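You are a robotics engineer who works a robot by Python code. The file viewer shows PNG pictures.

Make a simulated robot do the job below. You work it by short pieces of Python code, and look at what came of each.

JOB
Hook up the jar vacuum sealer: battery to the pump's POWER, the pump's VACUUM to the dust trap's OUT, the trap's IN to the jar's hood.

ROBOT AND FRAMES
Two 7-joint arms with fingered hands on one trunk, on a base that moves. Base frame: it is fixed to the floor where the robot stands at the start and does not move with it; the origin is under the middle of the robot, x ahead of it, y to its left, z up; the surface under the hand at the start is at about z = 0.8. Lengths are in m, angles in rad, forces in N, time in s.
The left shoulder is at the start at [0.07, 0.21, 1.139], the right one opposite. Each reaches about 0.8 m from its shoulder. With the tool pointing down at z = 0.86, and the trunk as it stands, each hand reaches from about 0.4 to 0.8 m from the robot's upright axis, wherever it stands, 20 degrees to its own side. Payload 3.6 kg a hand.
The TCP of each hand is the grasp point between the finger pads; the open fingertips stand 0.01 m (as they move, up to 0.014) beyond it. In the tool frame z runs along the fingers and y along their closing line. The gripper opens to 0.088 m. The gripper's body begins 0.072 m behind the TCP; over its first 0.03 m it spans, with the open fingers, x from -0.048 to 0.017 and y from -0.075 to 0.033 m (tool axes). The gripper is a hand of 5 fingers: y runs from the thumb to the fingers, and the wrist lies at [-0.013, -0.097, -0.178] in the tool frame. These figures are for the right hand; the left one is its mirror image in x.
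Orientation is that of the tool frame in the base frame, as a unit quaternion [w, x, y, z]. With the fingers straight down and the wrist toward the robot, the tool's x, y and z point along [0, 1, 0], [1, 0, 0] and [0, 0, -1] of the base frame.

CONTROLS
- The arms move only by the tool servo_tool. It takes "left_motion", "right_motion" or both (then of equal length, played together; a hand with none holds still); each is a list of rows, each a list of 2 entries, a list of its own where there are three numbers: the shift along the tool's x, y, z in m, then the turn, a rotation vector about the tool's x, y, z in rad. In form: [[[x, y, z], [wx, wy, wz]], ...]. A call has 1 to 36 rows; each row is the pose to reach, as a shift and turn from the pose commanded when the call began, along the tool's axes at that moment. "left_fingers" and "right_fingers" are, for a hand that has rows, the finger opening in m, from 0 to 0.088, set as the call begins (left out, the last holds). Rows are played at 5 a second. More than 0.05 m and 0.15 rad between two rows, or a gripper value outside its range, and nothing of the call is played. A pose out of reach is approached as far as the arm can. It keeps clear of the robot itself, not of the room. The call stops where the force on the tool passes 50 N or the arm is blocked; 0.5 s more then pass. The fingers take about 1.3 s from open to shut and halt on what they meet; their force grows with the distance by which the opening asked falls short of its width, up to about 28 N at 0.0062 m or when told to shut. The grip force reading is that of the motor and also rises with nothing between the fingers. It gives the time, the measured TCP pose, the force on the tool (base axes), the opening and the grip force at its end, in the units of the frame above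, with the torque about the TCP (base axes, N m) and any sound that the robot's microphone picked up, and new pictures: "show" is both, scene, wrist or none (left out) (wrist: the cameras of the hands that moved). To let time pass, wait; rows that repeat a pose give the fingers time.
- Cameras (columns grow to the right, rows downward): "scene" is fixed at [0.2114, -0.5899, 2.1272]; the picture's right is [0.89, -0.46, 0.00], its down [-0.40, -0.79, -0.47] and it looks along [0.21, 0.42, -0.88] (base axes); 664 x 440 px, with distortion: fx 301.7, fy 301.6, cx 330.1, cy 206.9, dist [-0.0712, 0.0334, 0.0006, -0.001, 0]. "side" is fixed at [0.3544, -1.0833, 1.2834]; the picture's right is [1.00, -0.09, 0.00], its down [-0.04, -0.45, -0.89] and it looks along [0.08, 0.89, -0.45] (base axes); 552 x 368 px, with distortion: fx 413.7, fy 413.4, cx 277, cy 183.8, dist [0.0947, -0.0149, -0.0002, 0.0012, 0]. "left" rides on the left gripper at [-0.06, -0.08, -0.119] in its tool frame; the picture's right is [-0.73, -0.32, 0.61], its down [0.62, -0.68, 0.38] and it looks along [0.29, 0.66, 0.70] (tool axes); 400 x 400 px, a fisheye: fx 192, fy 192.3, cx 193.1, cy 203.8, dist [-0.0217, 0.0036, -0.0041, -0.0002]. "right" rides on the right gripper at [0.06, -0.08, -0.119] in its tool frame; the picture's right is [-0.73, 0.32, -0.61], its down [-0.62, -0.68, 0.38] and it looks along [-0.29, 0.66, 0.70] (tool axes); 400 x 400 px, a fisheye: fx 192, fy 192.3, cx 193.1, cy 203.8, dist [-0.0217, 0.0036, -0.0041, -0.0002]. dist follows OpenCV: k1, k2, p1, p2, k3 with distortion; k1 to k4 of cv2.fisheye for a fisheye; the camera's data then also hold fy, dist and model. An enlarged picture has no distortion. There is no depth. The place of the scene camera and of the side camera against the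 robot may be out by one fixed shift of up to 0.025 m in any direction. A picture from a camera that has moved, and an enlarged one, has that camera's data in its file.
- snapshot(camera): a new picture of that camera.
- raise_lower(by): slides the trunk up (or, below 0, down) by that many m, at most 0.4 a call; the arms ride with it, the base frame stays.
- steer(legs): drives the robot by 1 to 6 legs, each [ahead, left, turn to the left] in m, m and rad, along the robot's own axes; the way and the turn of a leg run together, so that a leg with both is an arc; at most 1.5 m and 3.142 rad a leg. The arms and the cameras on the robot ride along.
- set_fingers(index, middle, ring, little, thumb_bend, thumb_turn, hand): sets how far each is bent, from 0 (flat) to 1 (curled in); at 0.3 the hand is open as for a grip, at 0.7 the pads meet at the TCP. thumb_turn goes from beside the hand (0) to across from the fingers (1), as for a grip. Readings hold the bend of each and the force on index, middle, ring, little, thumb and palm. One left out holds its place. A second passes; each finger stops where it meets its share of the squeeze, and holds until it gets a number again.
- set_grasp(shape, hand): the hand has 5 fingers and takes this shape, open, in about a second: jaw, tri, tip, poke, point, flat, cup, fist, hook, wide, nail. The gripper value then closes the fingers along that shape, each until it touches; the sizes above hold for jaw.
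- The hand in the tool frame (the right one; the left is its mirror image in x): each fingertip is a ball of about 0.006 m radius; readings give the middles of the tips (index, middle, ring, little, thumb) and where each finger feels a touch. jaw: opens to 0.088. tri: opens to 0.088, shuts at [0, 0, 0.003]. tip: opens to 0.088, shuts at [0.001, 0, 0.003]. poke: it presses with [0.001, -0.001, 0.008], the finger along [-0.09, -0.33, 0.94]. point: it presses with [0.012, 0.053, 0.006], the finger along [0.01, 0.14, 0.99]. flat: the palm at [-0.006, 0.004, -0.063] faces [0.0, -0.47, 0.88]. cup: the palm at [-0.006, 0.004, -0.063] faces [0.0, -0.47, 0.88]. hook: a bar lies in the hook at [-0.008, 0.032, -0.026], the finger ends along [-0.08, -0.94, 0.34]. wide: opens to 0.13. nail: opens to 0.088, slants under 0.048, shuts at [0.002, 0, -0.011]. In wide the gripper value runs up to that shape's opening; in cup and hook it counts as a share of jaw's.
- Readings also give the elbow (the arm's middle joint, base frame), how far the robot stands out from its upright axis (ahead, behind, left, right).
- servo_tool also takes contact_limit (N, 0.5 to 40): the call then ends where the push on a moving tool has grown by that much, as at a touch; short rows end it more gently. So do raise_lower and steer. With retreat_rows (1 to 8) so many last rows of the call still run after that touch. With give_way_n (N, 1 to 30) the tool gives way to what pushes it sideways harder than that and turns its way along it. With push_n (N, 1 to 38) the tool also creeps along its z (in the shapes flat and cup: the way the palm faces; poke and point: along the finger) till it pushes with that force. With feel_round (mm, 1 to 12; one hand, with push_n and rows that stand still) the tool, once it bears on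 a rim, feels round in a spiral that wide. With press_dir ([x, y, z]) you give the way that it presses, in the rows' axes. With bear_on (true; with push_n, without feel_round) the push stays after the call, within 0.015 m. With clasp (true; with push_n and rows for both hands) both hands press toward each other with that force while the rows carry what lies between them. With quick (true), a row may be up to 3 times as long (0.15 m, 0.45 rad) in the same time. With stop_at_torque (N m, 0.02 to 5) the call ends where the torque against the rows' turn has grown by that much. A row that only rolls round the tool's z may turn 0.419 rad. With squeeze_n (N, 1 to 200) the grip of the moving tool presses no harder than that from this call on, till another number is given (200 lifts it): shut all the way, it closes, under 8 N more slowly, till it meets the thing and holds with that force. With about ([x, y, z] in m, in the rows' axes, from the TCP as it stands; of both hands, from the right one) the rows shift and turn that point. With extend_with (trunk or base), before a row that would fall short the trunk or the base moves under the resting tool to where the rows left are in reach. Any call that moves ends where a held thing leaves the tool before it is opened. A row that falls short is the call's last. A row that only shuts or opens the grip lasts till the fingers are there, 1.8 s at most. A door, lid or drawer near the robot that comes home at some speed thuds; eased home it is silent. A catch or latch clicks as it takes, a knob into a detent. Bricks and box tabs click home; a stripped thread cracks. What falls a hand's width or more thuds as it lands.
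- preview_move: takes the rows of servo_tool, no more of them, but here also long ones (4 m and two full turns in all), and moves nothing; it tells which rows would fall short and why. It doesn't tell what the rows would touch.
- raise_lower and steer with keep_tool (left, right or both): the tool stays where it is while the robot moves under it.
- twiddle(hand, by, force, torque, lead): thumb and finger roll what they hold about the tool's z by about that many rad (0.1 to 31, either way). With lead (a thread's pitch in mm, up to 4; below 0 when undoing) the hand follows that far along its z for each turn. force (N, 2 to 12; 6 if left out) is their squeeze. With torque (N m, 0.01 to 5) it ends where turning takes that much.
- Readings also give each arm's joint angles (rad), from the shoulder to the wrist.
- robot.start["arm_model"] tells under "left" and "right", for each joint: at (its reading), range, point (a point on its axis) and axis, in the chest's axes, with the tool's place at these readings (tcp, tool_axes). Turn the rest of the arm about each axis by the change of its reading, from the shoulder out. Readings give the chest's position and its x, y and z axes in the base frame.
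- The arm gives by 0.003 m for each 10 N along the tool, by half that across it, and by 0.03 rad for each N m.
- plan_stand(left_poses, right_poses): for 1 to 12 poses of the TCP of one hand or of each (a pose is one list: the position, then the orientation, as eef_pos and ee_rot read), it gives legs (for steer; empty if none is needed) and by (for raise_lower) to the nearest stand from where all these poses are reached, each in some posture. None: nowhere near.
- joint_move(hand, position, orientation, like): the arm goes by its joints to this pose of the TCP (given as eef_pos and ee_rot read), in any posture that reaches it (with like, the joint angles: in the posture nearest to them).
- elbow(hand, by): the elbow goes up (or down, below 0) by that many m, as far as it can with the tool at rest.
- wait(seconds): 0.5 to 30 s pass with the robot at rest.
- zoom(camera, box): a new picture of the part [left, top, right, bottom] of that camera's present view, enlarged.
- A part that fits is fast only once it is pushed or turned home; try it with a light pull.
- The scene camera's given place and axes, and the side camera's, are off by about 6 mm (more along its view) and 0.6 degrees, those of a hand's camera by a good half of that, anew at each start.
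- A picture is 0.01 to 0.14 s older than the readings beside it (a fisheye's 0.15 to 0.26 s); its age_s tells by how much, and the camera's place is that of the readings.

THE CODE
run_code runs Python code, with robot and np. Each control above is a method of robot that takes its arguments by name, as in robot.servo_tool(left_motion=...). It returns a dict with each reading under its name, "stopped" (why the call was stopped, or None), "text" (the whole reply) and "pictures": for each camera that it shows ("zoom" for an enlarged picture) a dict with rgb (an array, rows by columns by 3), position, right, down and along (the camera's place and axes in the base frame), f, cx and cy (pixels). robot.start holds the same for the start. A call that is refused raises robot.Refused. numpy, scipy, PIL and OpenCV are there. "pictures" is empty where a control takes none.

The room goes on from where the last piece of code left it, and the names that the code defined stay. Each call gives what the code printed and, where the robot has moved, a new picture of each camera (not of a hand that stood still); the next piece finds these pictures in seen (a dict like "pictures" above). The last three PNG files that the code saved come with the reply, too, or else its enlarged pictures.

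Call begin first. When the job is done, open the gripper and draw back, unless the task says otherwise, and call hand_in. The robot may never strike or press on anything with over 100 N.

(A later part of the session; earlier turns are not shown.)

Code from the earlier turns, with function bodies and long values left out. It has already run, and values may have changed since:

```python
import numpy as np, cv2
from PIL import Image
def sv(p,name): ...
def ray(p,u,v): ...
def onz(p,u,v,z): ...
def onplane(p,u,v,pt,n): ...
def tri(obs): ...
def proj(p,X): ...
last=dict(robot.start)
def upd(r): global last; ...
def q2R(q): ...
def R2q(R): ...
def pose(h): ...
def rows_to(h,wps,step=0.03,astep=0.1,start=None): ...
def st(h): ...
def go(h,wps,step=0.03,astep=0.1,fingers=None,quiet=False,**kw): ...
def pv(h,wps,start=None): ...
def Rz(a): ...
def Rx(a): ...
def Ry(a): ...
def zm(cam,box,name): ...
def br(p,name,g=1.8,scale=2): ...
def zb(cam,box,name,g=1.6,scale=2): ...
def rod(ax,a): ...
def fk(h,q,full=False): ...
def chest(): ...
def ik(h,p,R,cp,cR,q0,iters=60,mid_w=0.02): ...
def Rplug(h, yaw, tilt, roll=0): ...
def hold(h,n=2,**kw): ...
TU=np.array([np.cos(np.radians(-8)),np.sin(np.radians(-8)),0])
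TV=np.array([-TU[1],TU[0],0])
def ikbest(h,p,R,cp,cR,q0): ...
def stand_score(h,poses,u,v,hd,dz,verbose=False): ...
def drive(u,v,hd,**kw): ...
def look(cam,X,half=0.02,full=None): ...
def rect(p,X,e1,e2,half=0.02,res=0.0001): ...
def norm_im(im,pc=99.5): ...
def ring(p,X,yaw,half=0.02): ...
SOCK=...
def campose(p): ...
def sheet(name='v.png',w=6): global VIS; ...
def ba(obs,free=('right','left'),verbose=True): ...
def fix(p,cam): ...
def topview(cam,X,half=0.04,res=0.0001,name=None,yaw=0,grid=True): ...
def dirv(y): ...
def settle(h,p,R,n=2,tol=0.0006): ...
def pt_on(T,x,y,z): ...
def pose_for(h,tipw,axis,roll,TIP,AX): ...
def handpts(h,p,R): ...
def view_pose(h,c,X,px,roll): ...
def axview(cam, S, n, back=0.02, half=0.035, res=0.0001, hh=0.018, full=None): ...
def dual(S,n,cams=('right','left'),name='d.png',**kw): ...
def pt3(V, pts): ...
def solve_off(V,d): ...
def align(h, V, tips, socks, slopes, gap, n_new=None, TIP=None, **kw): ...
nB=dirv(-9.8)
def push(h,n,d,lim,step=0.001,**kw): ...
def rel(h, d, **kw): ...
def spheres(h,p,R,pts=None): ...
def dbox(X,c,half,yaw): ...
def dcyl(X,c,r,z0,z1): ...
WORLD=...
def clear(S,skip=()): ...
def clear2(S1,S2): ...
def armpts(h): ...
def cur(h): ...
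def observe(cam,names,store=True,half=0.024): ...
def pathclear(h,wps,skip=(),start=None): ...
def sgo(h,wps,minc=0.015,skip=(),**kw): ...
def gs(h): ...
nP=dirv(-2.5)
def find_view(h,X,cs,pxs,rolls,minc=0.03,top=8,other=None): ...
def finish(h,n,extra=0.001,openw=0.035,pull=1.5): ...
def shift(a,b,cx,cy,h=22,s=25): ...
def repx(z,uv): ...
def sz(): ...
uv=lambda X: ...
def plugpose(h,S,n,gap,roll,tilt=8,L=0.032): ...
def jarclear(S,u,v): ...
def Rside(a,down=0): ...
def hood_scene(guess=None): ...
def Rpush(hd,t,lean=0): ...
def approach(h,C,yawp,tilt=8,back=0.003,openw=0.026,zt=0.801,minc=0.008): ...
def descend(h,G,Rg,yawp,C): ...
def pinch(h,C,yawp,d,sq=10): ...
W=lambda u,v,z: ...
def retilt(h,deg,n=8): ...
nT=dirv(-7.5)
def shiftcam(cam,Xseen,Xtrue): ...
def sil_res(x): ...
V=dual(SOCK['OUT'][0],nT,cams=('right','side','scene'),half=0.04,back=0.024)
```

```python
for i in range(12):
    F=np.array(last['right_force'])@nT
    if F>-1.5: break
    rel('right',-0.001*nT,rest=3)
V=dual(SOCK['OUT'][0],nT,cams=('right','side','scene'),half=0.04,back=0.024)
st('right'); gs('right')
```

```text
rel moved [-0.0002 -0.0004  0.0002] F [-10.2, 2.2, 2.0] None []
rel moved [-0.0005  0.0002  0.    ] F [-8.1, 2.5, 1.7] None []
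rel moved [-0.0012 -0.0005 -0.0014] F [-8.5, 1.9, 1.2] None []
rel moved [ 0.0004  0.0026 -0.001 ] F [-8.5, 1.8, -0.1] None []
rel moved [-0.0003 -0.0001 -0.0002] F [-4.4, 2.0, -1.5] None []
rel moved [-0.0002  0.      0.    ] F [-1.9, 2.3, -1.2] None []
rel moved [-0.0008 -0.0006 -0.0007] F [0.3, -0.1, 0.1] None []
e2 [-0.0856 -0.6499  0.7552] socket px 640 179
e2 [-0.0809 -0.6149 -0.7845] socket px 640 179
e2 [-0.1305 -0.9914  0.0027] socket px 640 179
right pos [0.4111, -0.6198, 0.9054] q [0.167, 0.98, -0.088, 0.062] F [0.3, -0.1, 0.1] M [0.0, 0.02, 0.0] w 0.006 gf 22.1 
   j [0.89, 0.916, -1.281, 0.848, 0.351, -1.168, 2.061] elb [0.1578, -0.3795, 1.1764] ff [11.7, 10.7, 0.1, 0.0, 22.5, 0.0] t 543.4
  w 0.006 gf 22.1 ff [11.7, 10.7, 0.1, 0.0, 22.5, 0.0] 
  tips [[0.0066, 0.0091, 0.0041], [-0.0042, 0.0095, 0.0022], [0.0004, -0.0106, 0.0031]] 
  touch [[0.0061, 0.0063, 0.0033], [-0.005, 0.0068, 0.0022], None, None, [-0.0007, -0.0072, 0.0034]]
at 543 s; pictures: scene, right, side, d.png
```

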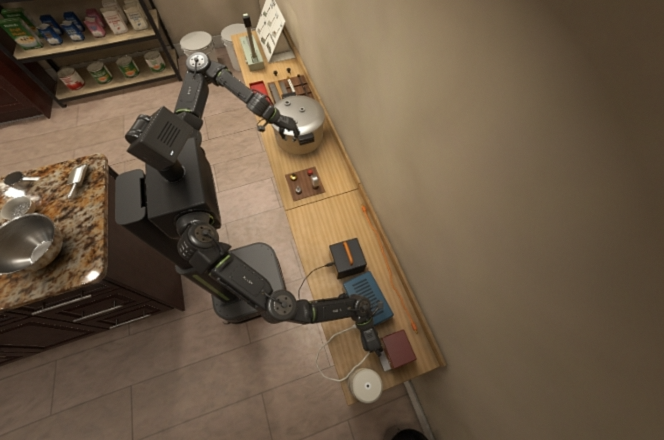

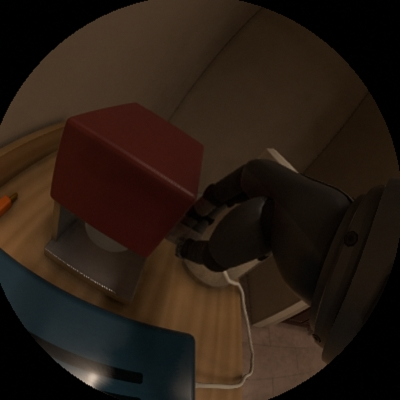

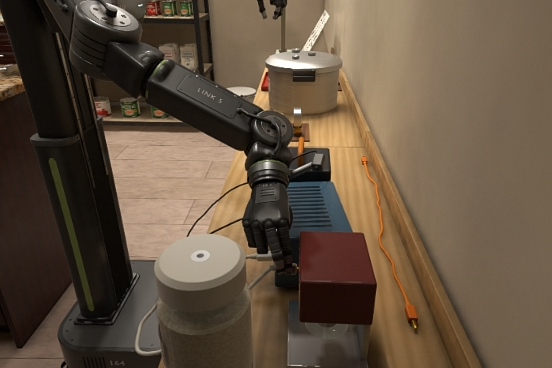

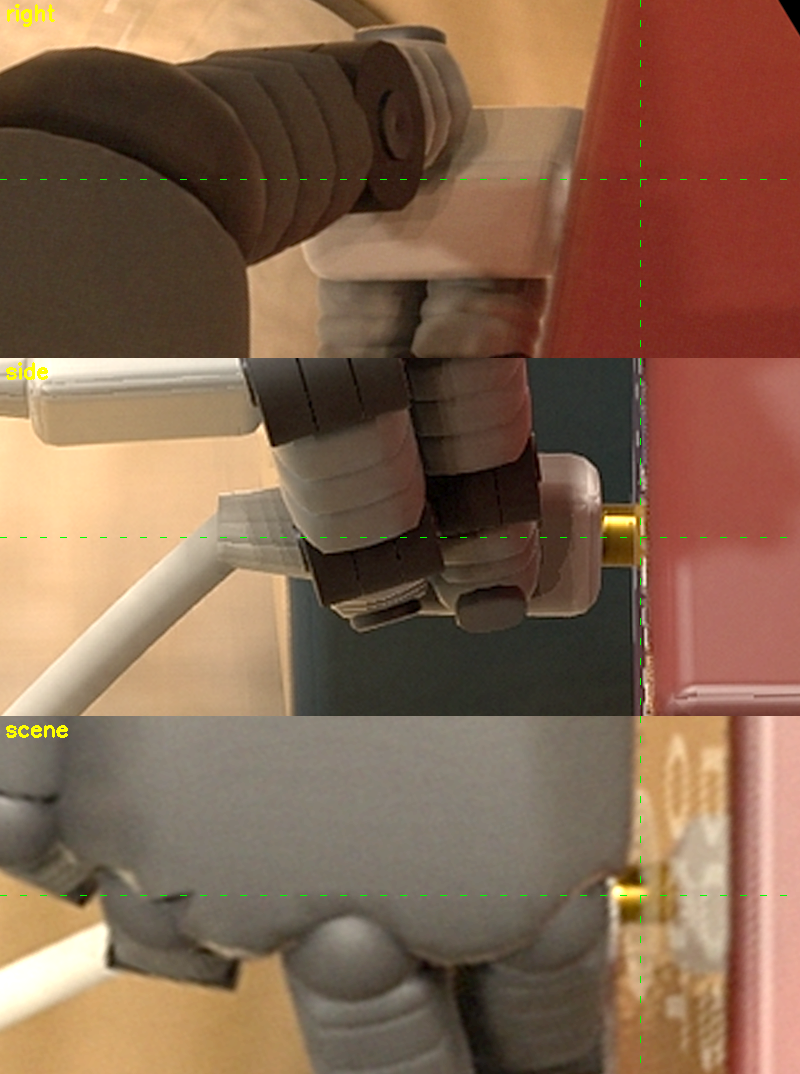

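```python
import cv2
def trapimg():
    r=robot.zoom(camera='side',box=[340,220,400,300]); return cv2.cvtColor(r['pictures']['zoom']['rgb'],cv2.COLOR_RGB2GRAY).astype(np.float32)
T0=trapimg(); print(T0.shape)
def trapshift():
    im=trapimg(); H,Wd=im.shape; sc=Wd/60.
    # right edge of the trap's red head against the table, row of the top's near edge
    out=[]
    for I in (T0,im):
        y=int((275-220)*sc); g=cv2.GaussianBlur(I,(0,0),2)[y-6:y+6].mean(0); d=np.gradient(g); a,b=int((368-340)*sc),int((388-340)*sc)
        w=np.clip(d[a:b],0,None)**3; out.append((w*np.arange(a,b)).sum()/w.sum()/sc)
    return round((out[1]-out[0])*0.52/413.7*1000,2)
print(trapshift())
def Fnz(h='right',n=None):
    n=nT if n is None else n
    F=np.array(last[h+'_force']); l=np.cross([0,0,1],n); return F@n,F@l,F[2]
for i in range(5):
    if Fnz()[2]>3.5: break
    rel('right',np.array([0,0,-0.0008]),rest=3)
print(Fnz(),trapshift())
V=dual(SOCK['OUT'][0],nT,cams=('right','side'),half=0.04,back=0.024); gs('right')
```

```text
(372, 552)
code114:10: RuntimeWarning: Mean of empty slice.
  y=int((275-220)*sc); g=cv2.GaussianBlur(I,(0,0),2)[y-6:y+6].mean(0); d=np.gradient(g); a,b=int((368-340)*sc),int((388-340)*sc)
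numpy/_core/_methods.py:136: RuntimeWarning: invalid value encountered in divide
  ret = um.true_divide(
nan
rel moved [ 0.      0.0004 -0.0003] F [-0.9, -0.5, 0.1] None []
rel moved [0.0018 0.0003 0.0008] F [2.4, -0.5, 0.6] None []
rel moved [-0.0024 -0.0024 -0.0012] F [2.5, -2.0, 0.3] None []
rel moved [ 0.0001  0.0002 -0.0002] F [-0.8, -0.7, 1.4] None []
rel moved [0.0016 0.0029 0.0001] F [-0.4, -0.3, 3.7] None []
(np.float64(-0.3574200868835087), np.float64(-0.34964393530016374), np.float64(3.7)) nan
e2 [-0.0836 -0.6349  0.768 ] socket px 640 179
e2 [-0.0809 -0.6149 -0.7845] socket px 640 179
  w 0.0065 gf 22.2 ff [12.3, 10.0, 0.0, 0.0, 20.5, 0.0] 
  tips [[0.0064, 0.0098, 0.0045], [-0.0096, 0.0119, 0.0014], [-0.0011, -0.0098, 0.002]] 
  touch [[0.008, 0.007, 0.0038], [-0.0091, 0.0079, 0.0026], None, None, [-0.0009, -0.0065, 0.001]]
at 549 s; pictures: scene, side, d.png
```

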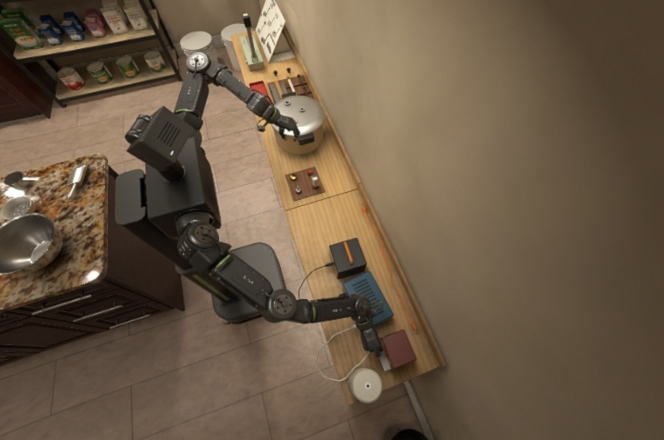

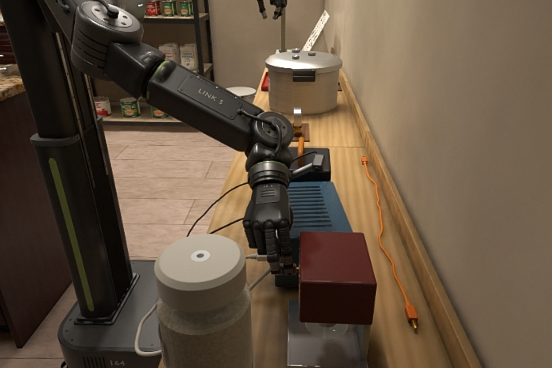

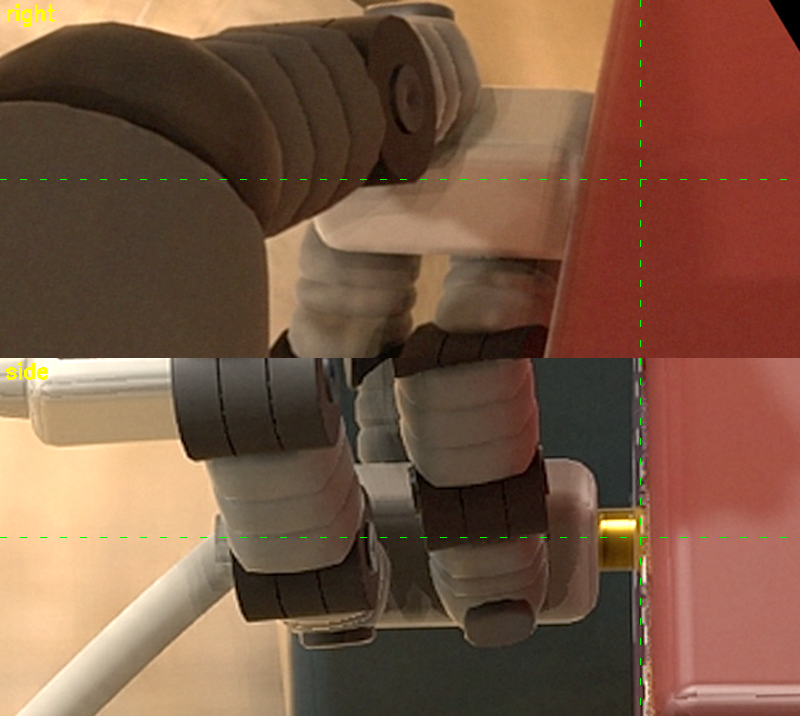

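```python
def trapimg():
    r=robot.zoom(camera='side',box=[335,250,395,290]); return cv2.cvtColor(r['pictures']['zoom']['rgb'],cv2.COLOR_RGB2GRAY).astype(np.float32)
def edgepos(I):
    sc=I.shape[1]/60.; g=cv2.GaussianBlur(I,(0,0),2)[int(22*sc):int(28*sc)].mean(0); d=np.gradient(g); a,b=int(30*sc),int(55*sc)
    w=np.clip(d[a:b],0,None)**4; return (w*np.arange(a,b)).sum()/w.sum()/sc
T0=trapimg(); E0=edgepos(T0); print(T0.shape,E0)
def trapshift(): return round(float((edgepos(trapimg())-E0)*0.52/413.7*1000),2)
def presshome(h,n,D=5.0,Fmax=13.5,steps=14):
    for i in range(steps):
        fn,fl,fz=Fnz(h,n)
        dz=-np.clip((D-fz)*0.0004,-0.0006,0.0008); dl=np.clip(fl*0.0003,-0.0006,0.0006)
        r=rel(h,0.001*n+np.array([0,0,dz])+dl*np.cross([0,0,1],n),rest=2)
        ts=trapshift(); fn,fl,fz=Fnz(h,n); print('    Fn %.1f Fl %.1f Fz %.1f trap %.1f mm'%(fn,fl,fz,ts))
        if 'snap' in r['text'] or 'click' in r['text']: print('SNAP'); break
        if ts>1.5 or fn<-Fmax: break
presshome('right',nT)
V=dual(SOCK['OUT'][0],nT,cams=('right','side'),half=0.04,back=0.024); gs('right')
```

```text
(372, 552) 39.39351979360308
rel moved [ 0.     -0.0001 -0.0001] F [0.0, -0.4, 3.6] None []
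    Fn 0.1 Fl -0.4 Fz 3.6 trap -0.0 mm
rel moved [ 0.0004 -0.0002 -0.0002] F [-2.8, -1.5, 3.2] None []
    Fn -2.6 Fl -1.9 Fz 3.2 trap -0.0 mm
rel moved [ 0.0002  0.0001 -0.0009] F [-4.6, 0.1, 4.4] None []
    Fn -4.6 Fl -0.5 Fz 4.4 trap -0.0 mm
rel moved [ 0.0009 -0.0006  0.0001] F [-7.8, 1.0, 4.9] None []
    Fn -7.9 Fl -0.0 Fz 4.9 trap -0.0 mm
rel moved [-0.0003  0.0003  0.0002] F [-5.1, 0.0, 5.0] None []
    Fn -5.1 Fl -0.7 Fz 5.0 trap 0.0 mm
rel moved [ 0.0028 -0.0024 -0.0005] F [-7.3, 1.2, 5.6] None []
    Fn -7.4 Fl 0.2 Fz 5.6 trap -0.0 mm
rel moved [ 0.0003 -0.0001  0.    ] F [-8.1, 1.0, 5.8] None []
    Fn -8.2 Fl -0.1 Fz 5.8 trap 0.0 mm
rel moved [-0.0004  0.0015  0.0002] F [-8.5, 1.2, 5.6] None []
    Fn -8.6 Fl 0.1 Fz 5.6 trap 0.0 mm
rel moved [-0.0002 -0.0005  0.0002] F [-11.6, 2.4, 3.1] None []
    Fn -11.8 Fl 0.9 Fz 3.1 trap 0.5 mm
rel moved [ 0.0012 -0.0001  0.0009] F [-11.3, 2.9, 3.9] None []
    Fn -11.6 Fl 1.4 Fz 3.9 trap 0.7 mm
rel moved [ 0.0003  0.0002 -0.0002] F [-11.1, 2.2, 5.2] None []
    Fn -11.3 Fl 0.7 Fz 5.2 trap 0.7 mm
rel moved [ 0.0021 -0.0001 -0.0016] F [-10.4, 2.9, 6.1] None []
    Fn -10.7 Fl 1.5 Fz 6.1 trap 0.7 mm
rel moved [0.0011 0.001  0.0003] F [-11.1, 2.4, 4.7] None []
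    Fn -11.3 Fl 0.9 Fz 4.7 trap 1.0 mm
rel moved [0.0014 0.0007 0.0002] F [-11.0, 3.6, 3.0] None ['heard: snap']
    Fn -11.4 Fl 2.1 Fz 3.0 trap 1.7 mm
SNAP
e2 [-0.0819 -0.6224  0.7784] socket px 640 179
e2 [-0.0809 -0.6149 -0.7845] socket px 640 179
  w 0.0066 gf 22.0 ff [13.5, 9.0, 0.0, 0.1, 22.4, 0.0] 
  tips [[0.0071, 0.0092, 0.0048], [-0.0092, 0.0095, 0.002], [-0.0012, -0.0115, 0.0026]] 
  touch [[0.0068, 0.0056, 0.0034], [-0.0095, 0.0068, 0.0015], None, None, [-0.001, -0.0083, 0.0029]]
at 565 s; pictures: scene, right, side, d.png
```

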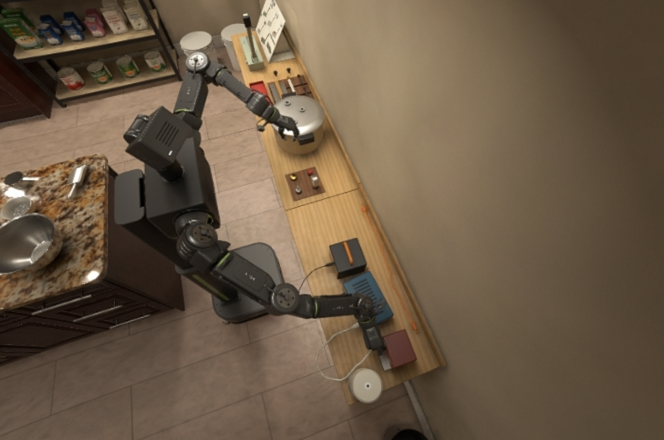

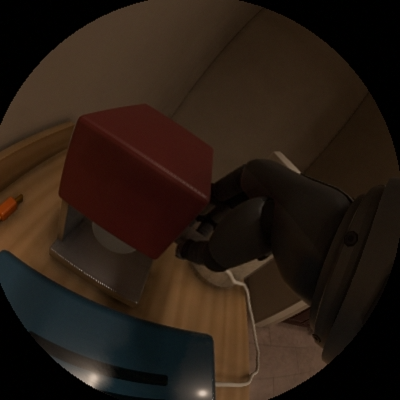

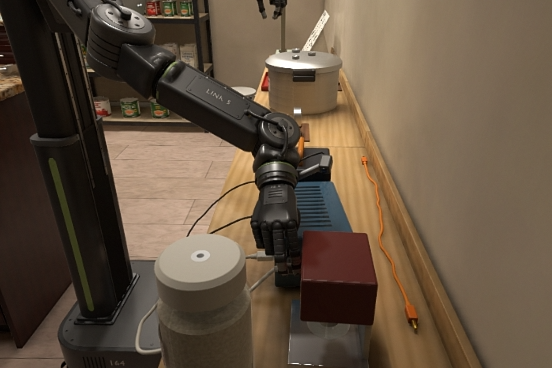

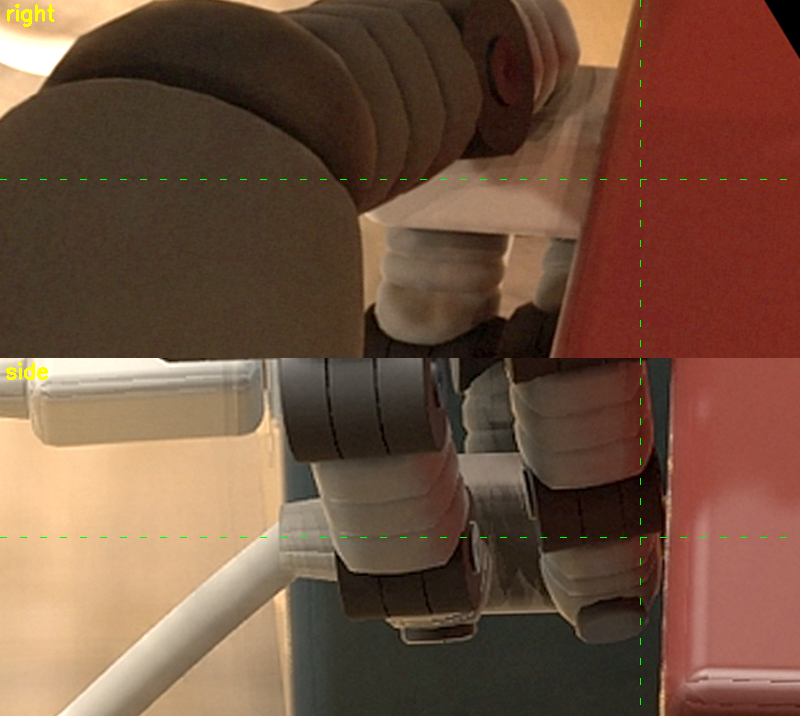

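```python
for i in range(14):
    fn,fl,fz=Fnz()
    if fn>1.5: break
    dz=np.clip(fz*0.0003,-0.0006,0.0008); dl=np.clip(fl*0.0003,-0.0006,0.0006)
    rel('right',-(0.0015 if fn<-4 else 0.001)*nT+np.array([0,0,dz])+dl*np.cross([0,0,1],nT),rest=2)
print(Fnz(),trapshift())
rel('right',0.001*nT)
hold('right',5,fingers=0.032)
V=dual(SOCK['OUT'][0],nT,cams=('right','side'),half=0.04,back=0.024); gs('right'); st('right'); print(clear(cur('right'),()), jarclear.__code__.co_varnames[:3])
```

```text
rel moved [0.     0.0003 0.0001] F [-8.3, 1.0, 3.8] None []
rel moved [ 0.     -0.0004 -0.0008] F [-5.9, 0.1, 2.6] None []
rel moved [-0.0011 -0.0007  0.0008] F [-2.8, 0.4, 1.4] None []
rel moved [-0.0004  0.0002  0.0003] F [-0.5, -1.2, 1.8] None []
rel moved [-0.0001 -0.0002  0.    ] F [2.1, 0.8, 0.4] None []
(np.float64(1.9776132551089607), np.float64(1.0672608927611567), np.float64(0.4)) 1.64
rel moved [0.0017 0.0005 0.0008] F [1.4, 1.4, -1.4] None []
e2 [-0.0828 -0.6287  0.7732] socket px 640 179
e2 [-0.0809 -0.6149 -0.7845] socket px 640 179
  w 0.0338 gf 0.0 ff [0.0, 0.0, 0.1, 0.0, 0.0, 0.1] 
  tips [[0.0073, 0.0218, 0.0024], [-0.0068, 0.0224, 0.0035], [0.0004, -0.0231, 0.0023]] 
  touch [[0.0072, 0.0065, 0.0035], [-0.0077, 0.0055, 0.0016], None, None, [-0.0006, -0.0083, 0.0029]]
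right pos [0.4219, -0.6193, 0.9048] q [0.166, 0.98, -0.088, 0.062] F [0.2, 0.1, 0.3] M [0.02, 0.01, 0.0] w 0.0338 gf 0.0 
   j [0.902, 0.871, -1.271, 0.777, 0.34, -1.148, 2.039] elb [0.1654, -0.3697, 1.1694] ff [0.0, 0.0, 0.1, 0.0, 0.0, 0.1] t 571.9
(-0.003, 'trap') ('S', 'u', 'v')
at 572 s; pictures: scene, right, side, d.png
```

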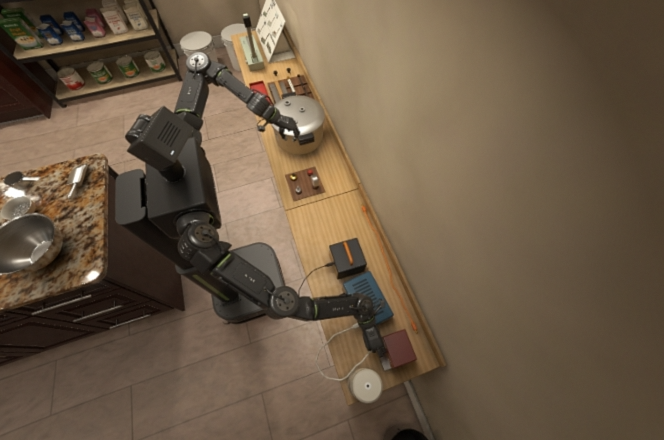

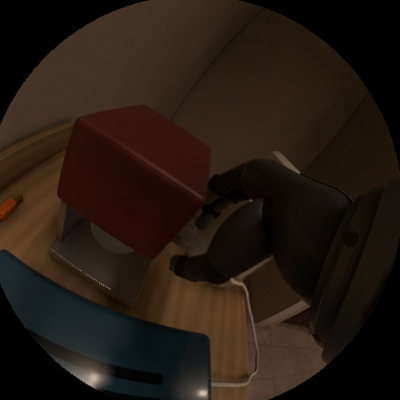

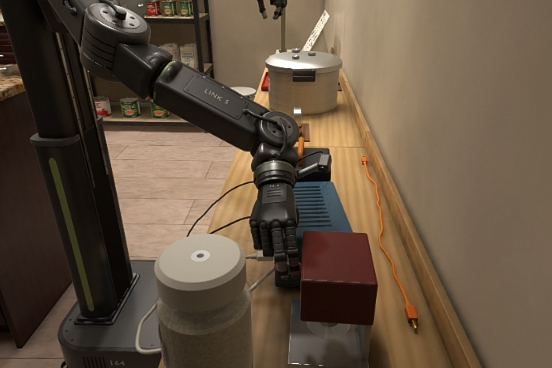

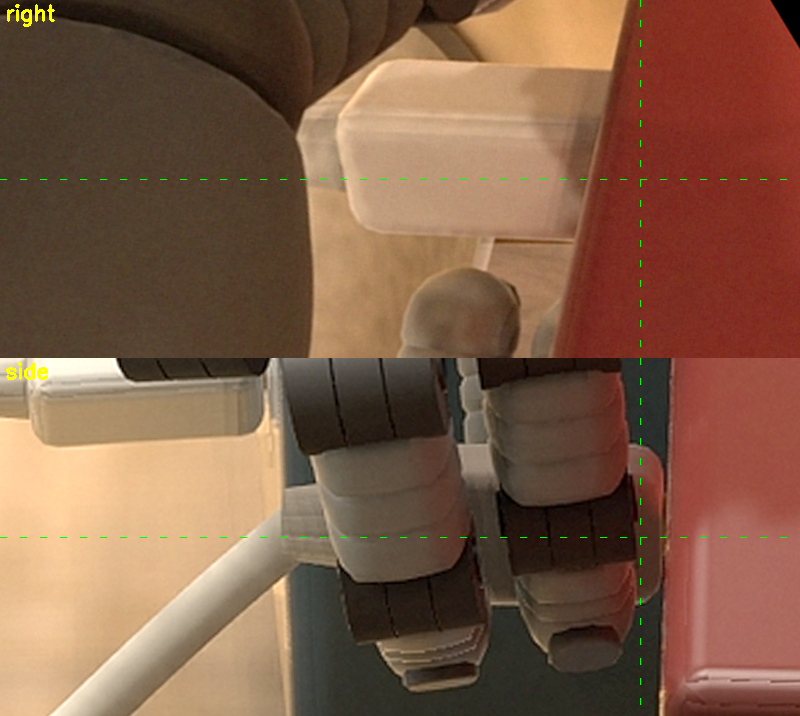

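```python
p,R=pose('right')
p1=p-0.004*nT-0.03*R[:,2]; p2=p-0.008*nT-0.08*R[:,2]+np.array([0,0,0.0]); p3=p2+np.array([0,0,0.09])+0.03*TV
print(pathclear('right',[(p1,R),(p2,R),(p3,R)],('trap',)))
go('right',[(p1,R)],step=0.006,contact_limit=5)
sgo('right',[(p2,R),(p3,R)],minc=0.0,skip=('trap',),step=0.02)
V=dual(SOCK['OUT'][0],nT,cams=('side','scene'),half=0.04,back=0.024)
print({k:v for k,v in WORLD.items()} if isinstance(WORLD,dict) else WORLD)
```

```text
((0.029, 'pump'), 0.554)
right pos [0.4135, -0.6105, 0.9312] q [0.168, 0.98, -0.088, 0.062] F [0.3, 0.0, -0.1] M [-0.03, 0.04, 0.04] w 0.0338 gf 0.0 
   j [0.895, 0.981, -1.251, 1.0, 0.351, -1.269, 2.051] elb [0.1453, -0.3877, 1.1857] ff [0.0, 0.0, 0.0, 0.0, 0.0, 0.0] t 573.6
right pos [0.4123, -0.5609, 1.0703] q [0.166, 0.98, -0.088, 0.062] F [-0.1, 0.7, 0.2] M [0.0, -0.01, -0.01] w 0.0338 gf 0.0 
   j [1.984, 1.077, -2.478, 1.497, 0.857, -1.417, 2.272] elb [0.1405, -0.4101, 1.3428] ff [0.0, 0.1, 0.1, 0.0, 0.0, 0.0] t 575.9
  clr (0.046, 'pump') 0.554 now (0.12, 'jar') []
e2 [-0.0809 -0.6149 -0.7845] socket px 640 179
e2 [-0.1305 -0.9914  0.0027] socket px 640 179
{'table': <function <lambda> at 0x7f85b3f1bec0>, 'wall': <function <lambda> at 0x7f85b3f1be20>, 'rail': <function <lambda> at 0x7f85b3f0e980>, 'bat': <function <lambda> at 0x7f85b3f1bce0>, 'handle': <function <lambda> at 0x7f85b3f1bc40>, 'pump': <function <lambda> at 0x7f85b3f1bb00>, 'trap': <function <lambda> at 0x7f85b3f18900>, 'jar': <function <lambda> at 0x7f85b3f1b1a0>, 'gauge': <function <lambda> at 0x7f85b3f1b9c0>, 'cooker': <function <lambda> at 0x7f85b3f1b920>}
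at 576 s; pictures: scene, right, side, d.png
```

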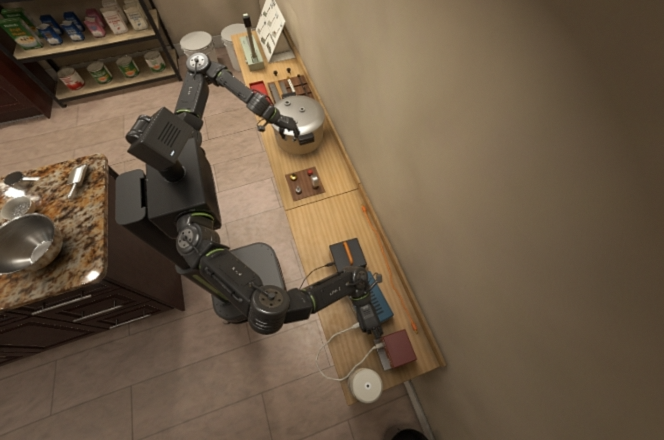

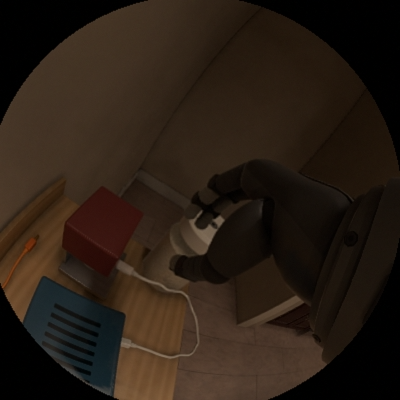

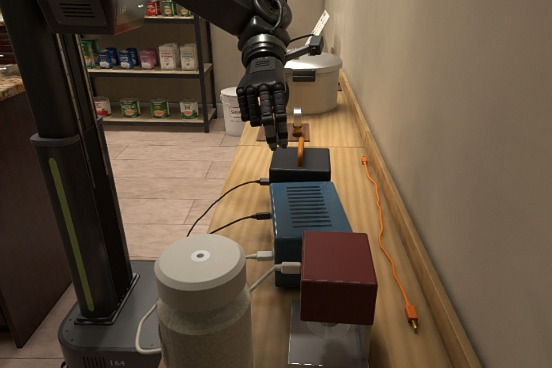

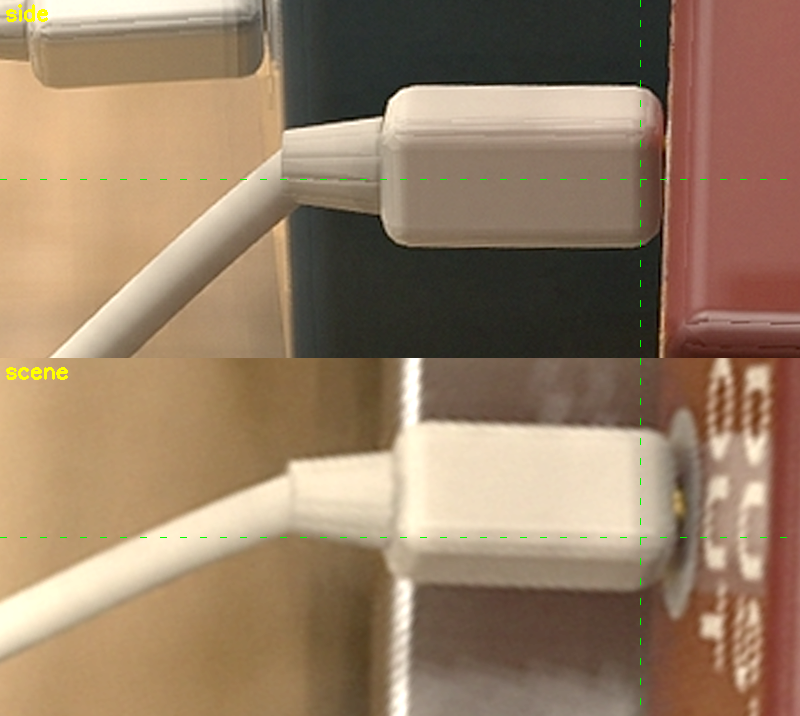

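```python
ims=[]
for k in ['BAT','POW','VAC','OUT','IN']:
    S,n=SOCK[k][0],SOCK[k][1]
    n=nB if k=='BAT' else nP if k in('POW','VAC') else nT
    ims.append(np.hstack([axview(c,S,n,half=0.04,back=0.012)['im'][40:320,:] for c in ('scene','side')]))
Image.fromarray(np.vstack(ims)).resize((1200,1050)).save('a.png')
```

```text
at 576 s; pictures: a.png
```

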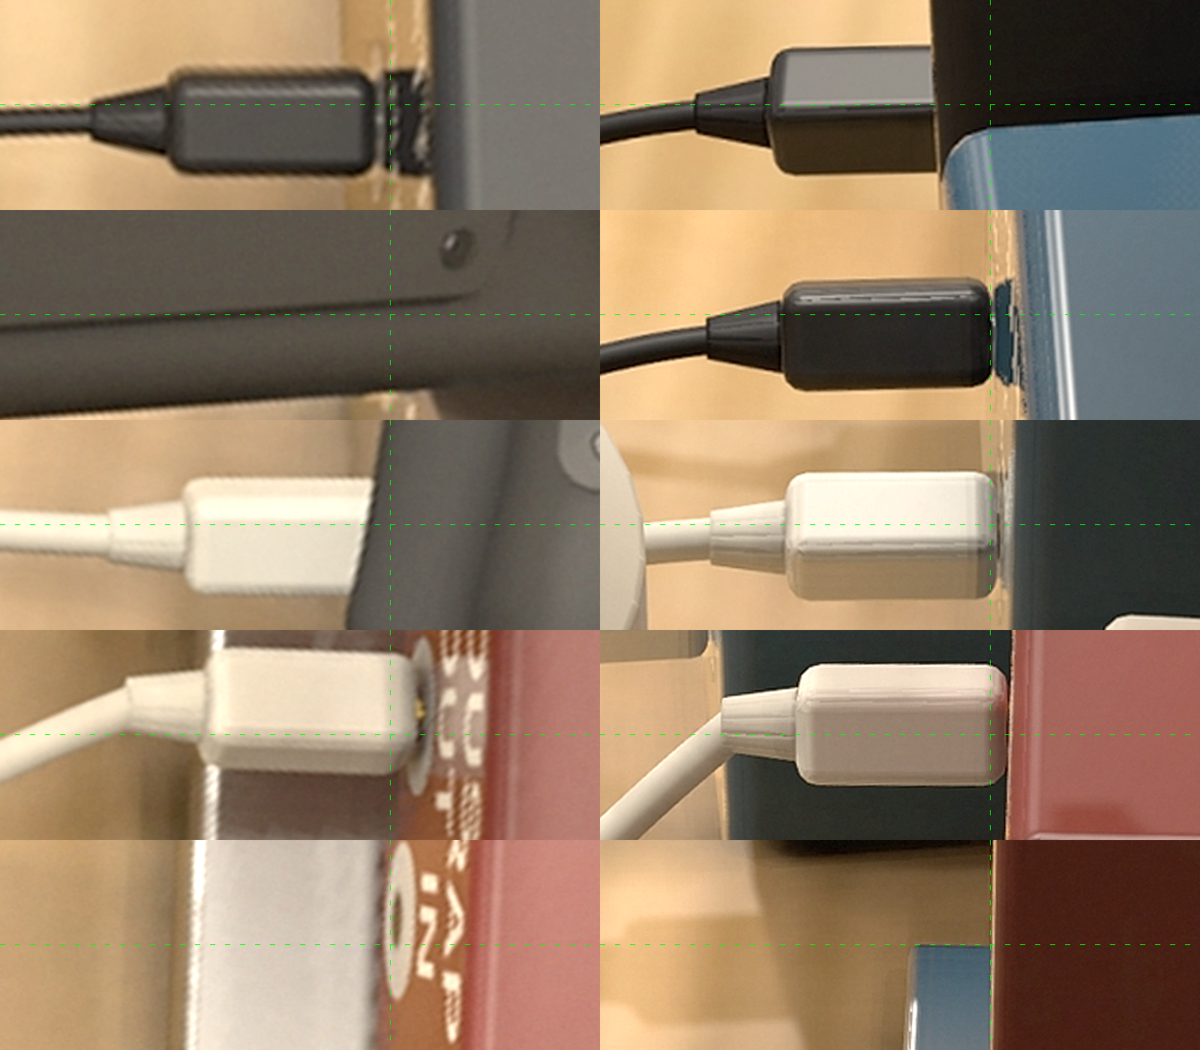

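```python
pO=np.array([0.4219,-0.6193,0.9048])-0.004*nT+np.array([0,0,0.001]); p,R=pose('right')
sgo('right',[(pO-0.008*nT-0.08*R[:,2],R),(pO-0.002*nT-0.03*R[:,2],R)],minc=0.0,skip=('trap',),step=0.02)
go('right',[(pO,R)],step=0.004,contact_limit=4); settle('right',pO,R)
V=dual(SOCK['OUT'][0],nT,cams=('right','side','scene'),half=0.04,back=0.024); gs('right')
```

```text
right pos [0.412, -0.6068, 0.9345] q [0.162, 0.981, -0.089, 0.063] F [-0.2, 0.2, 0.6] M [-0.02, -0.03, 0.01] w 0.0338 gf 0.0 
   j [1.391, 0.958, -2.169, 1.031, 0.773, -1.127, 2.309] elb [0.1754, -0.3916, 1.2477] ff [0.0, 0.1, 0.0, 0.0, 0.0, 0.1] t 578.1
  clr (0.041, 'pump') 0.557 now (0.042, 'pump') []
right pos [0.4171, -0.6195, 0.9057] q [0.166, 0.98, -0.088, 0.061] F [-0.1, 0.2, -0.3] M [-0.03, -0.01, 0.03] w 0.0338 gf 0.1 
   j [1.271, 0.859, -2.142, 0.808, 0.819, -1.023, 2.272] elb [0.1929, -0.3699, 1.2178] ff [0.0, 0.1, 0.0, 0.0, 0.1, 0.0] t 580.2
e2 [-0.0845 -0.642   0.762 ] socket px 640 179
e2 [-0.0809 -0.6149 -0.7845] socket px 640 179
e2 [-0.1305 -0.9914  0.0027] socket px 640 179
  w 0.0338 gf 0.1 ff [0.2, 0.0, 0.0, 0.0, 0.1, 0.0] 
  tips [[0.0073, 0.0218, 0.0024], [-0.0068, 0.0224, 0.0035], [0.0004, -0.0231, 0.0023]] 
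  touch [[0.0072, 0.0065, 0.0035], [-0.0077, 0.0055, 0.0016], None, None, [-0.0006, -0.0083, 0.0029]]
at 581 s; pictures: scene, right, side, d.png
```

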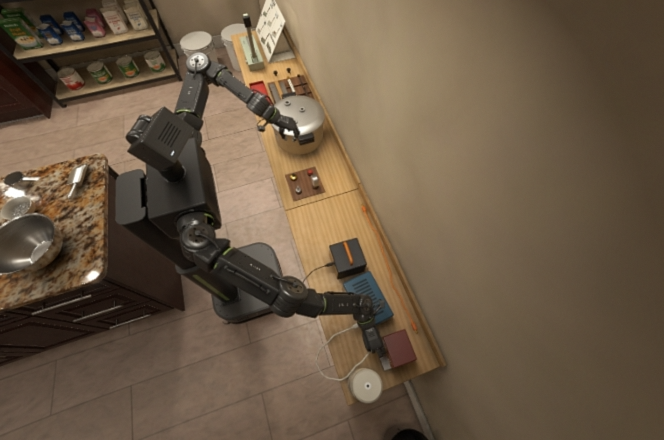

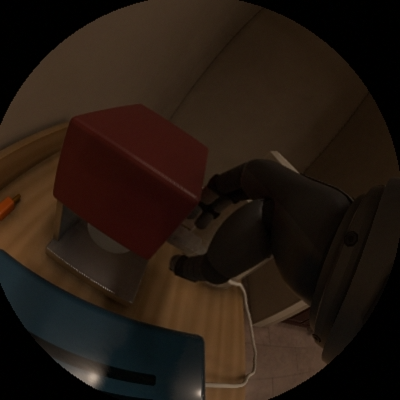

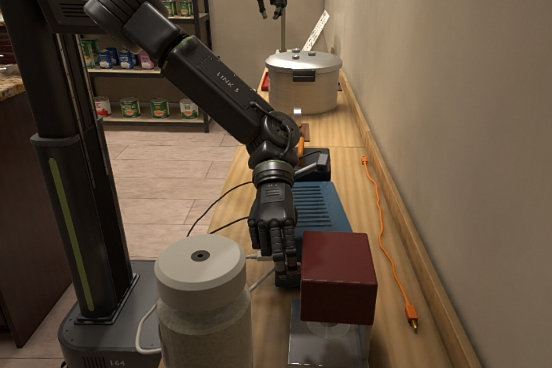

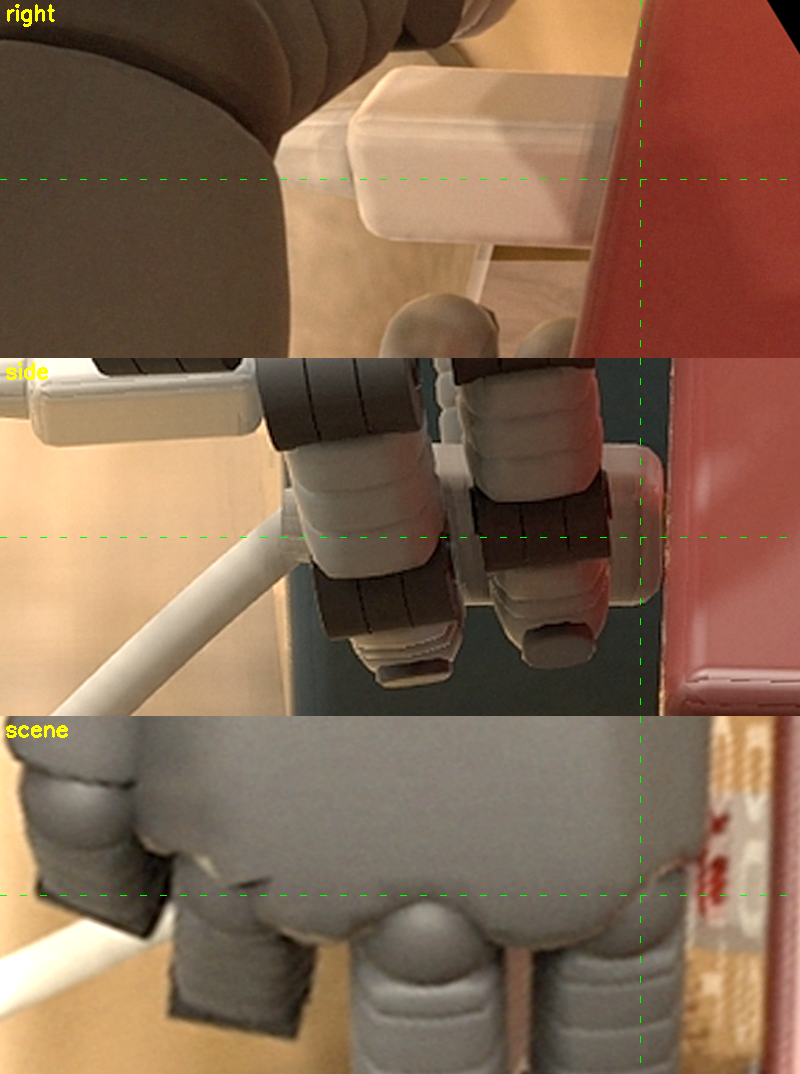

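```python
rel('right',0.0015*nT+0.001*TV+np.array([0,0,0.001]))
hold('right',8,fingers=0.003,squeeze_n=14); gs('right'); print(Fnz())
E0=edgepos(trapimg())
presshome('right',nT,D=2.0,Fmax=7.0,steps=9)
V=dual(SOCK['OUT'][0],nT,cams=('right','side'),half=0.04,back=0.024); gs('right')
```

```text
rel moved [ 0.0021 -0.0002  0.0023] F [-0.4, -0.6, 0.5] None []
  w 0.0089 gf 14.1 ff [5.0, 6.8, 0.0, 0.0, 12.5, 0.1] 
  tips [[0.0072, 0.0093, 0.0035], [-0.0064, 0.0087, 0.0031], [-0.0006, -0.0115, 0.0018]] 
  touch [[0.0068, 0.0054, 0.0029], [-0.0082, 0.0066, 0.0029], None, None, [-0.0006, -0.0078, 0.0012]]
(np.float64(1.6071405490034467), np.float64(0.8167614435983739), np.float64(0.1))
rel moved [-0.0011  0.0006  0.    ] F [0.2, 1.3, 1.4] None []
    Fn 0.0 Fl 1.3 Fz 1.4 trap 0.0 mm
rel moved [ 0.0003  0.0005 -0.0004] F [-1.5, -0.5, 2.4] None []
    Fn -1.4 Fl -0.7 Fz 2.4 trap -0.0 mm
rel moved [ 0.0018  0.0001 -0.0011] F [-3.0, -0.3, 2.9] None []
    Fn -2.9 Fl -0.7 Fz 2.9 trap 0.0 mm
rel moved [ 0.0003 -0.001   0.0004] F [-5.6, -0.8, 1.7] None []
    Fn -5.4 Fl -1.5 Fz 1.7 trap 0.0 mm
rel moved [ 0.0002 -0.0001  0.0002] F [-7.5, 0.8, 1.2] None []
    Fn -7.5 Fl -0.2 Fz 1.2 trap 0.0 mm
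e2 [-0.0835 -0.6346  0.7683] socket px 640 179
e2 [-0.0809 -0.6149 -0.7845] socket px 640 179
  w 0.0089 gf 13.4 ff [6.0, 8.0, 0.0, 0.1, 12.9, 0.0] 
  tips [[0.0068, 0.009, 0.0029], [-0.0079, 0.0096, 0.003], [-0.0015, -0.0127, 0.0026]] 
  touch [[0.0061, 0.0062, 0.0033], [-0.0077, 0.0061, 0.0025], None, None, [-0.0007, -0.0083, 0.002]]
at 590 s; pictures: scene, right, side, d.png
```

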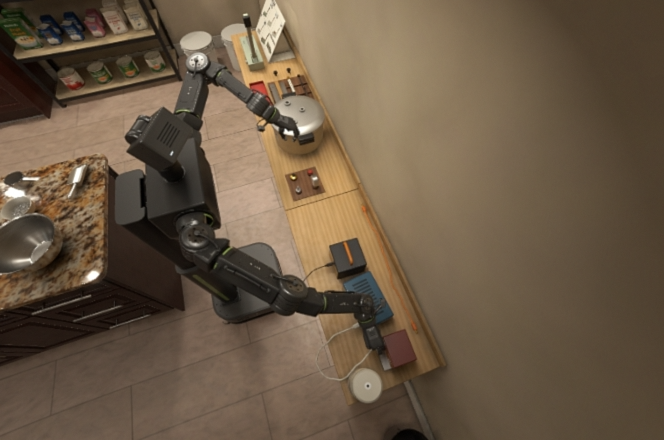

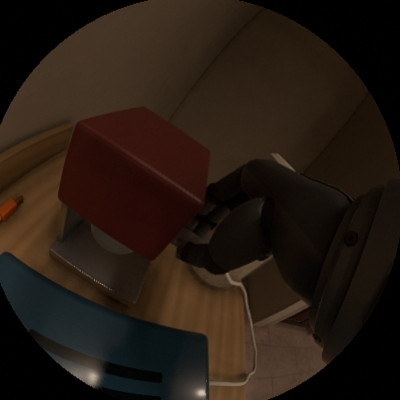

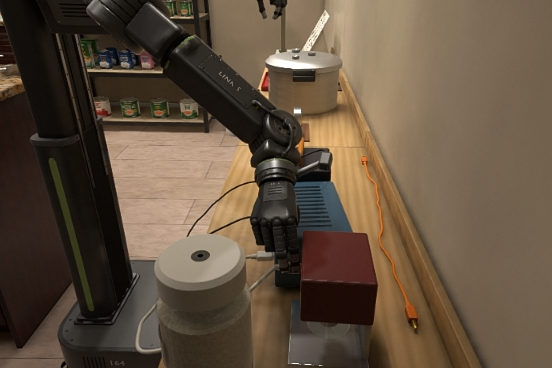

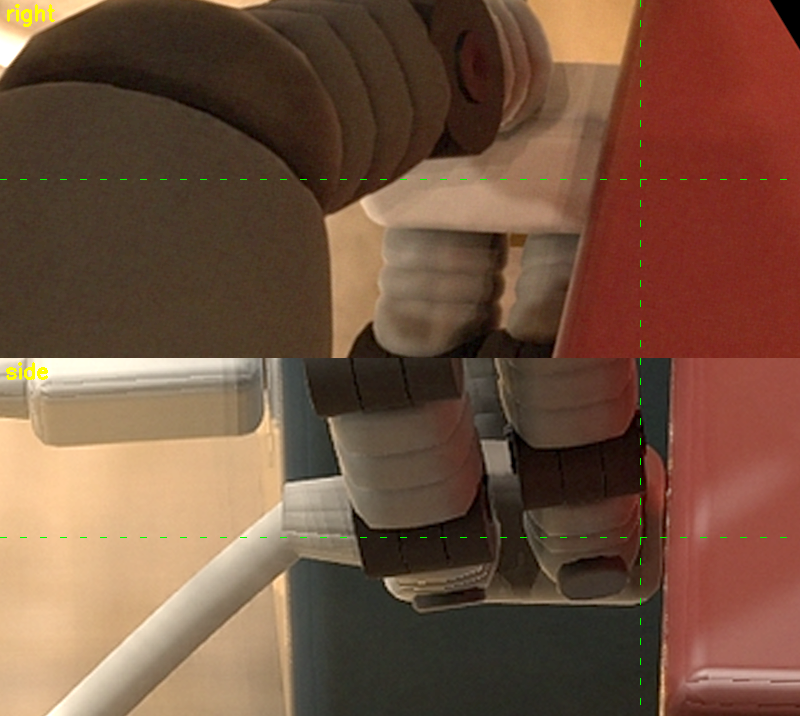

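```python
for i in range(8):
    fn,fl,fz=Fnz()
    if fn>-2: break
    rel('right',-0.001*nT+np.array([0,0,np.clip(fz*0.0003,-0.0005,0.0005)]),rest=2)
hold('right',5,fingers=0.032)
p,R=pose('right')
p1=p-0.004*nT-0.03*R[:,2]; p2=p-0.008*nT-0.08*R[:,2]; p3=p2+np.array([0,0,0.13])+0.05*TV-0.03*TU
go('right',[(p1,R)],step=0.006,contact_limit=5)
sgo('right',[(p2,R),(p3,R)],minc=0.0,skip=('trap',),step=0.02)
V=dual(SOCK['OUT'][0],nT,cams=('side','scene'),half=0.04,back=0.024)
sv(robot.zoom(camera='scene',box=[290,225,460,420])['pictures']['zoom']['rgb'],'b.png') if False else Image.fromarray(robot.zoom(camera='scene',box=[270,190,480,420])['pictures']['zoom']['rgb']).save('b.png')
```

```text
rel moved [-0.0001 -0.0002  0.0001] F [-4.4, 0.3, 0.7] None []
rel moved [-0.0001  0.      0.    ] F [-4.2, 1.4, 0.9] None []
rel moved [-0.0004  0.      0.    ] F [-1.9, 0.6, 0.7] None []
right pos [0.4153, -0.6096, 0.9345] q [0.167, 0.98, -0.088, 0.06] F [0.3, 0.6, -0.3] M [0.0, -0.02, -0.03] w 0.0315 gf 0.0 
   j [1.368, 0.953, -2.135, 1.011, 0.756, -1.134, 2.293] elb [0.1775, -0.3904, 1.2444] ff [0.1, 0.1, 0.0, 0.0, 0.1, 0.0] t 596.3
right pos [0.3823, -0.5331, 1.1136] q [0.17, 0.98, -0.087, 0.06] F [0.0, -0.2, 0.4] M [0.01, 0.01, -0.01] w 0.0315 gf 0.1 
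   j [0.714, 0.0, 0.67, 1.73, -1.026, -1.367, 0.627] elb [0.2359, -0.1778, 1.0821] ff [0.0, 0.0, 0.0, 0.0, 0.0, 0.0] t 602.0
  clr (0.047, 'pump') 0.524 now (0.155, 'jar') []
e2 [-0.0809 -0.6149 -0.7845] socket px 640 179
e2 [-0.1305 -0.9914  0.0027] socket px 640 179
at 602 s; pictures: scene, right, side, d.png, b.png
```

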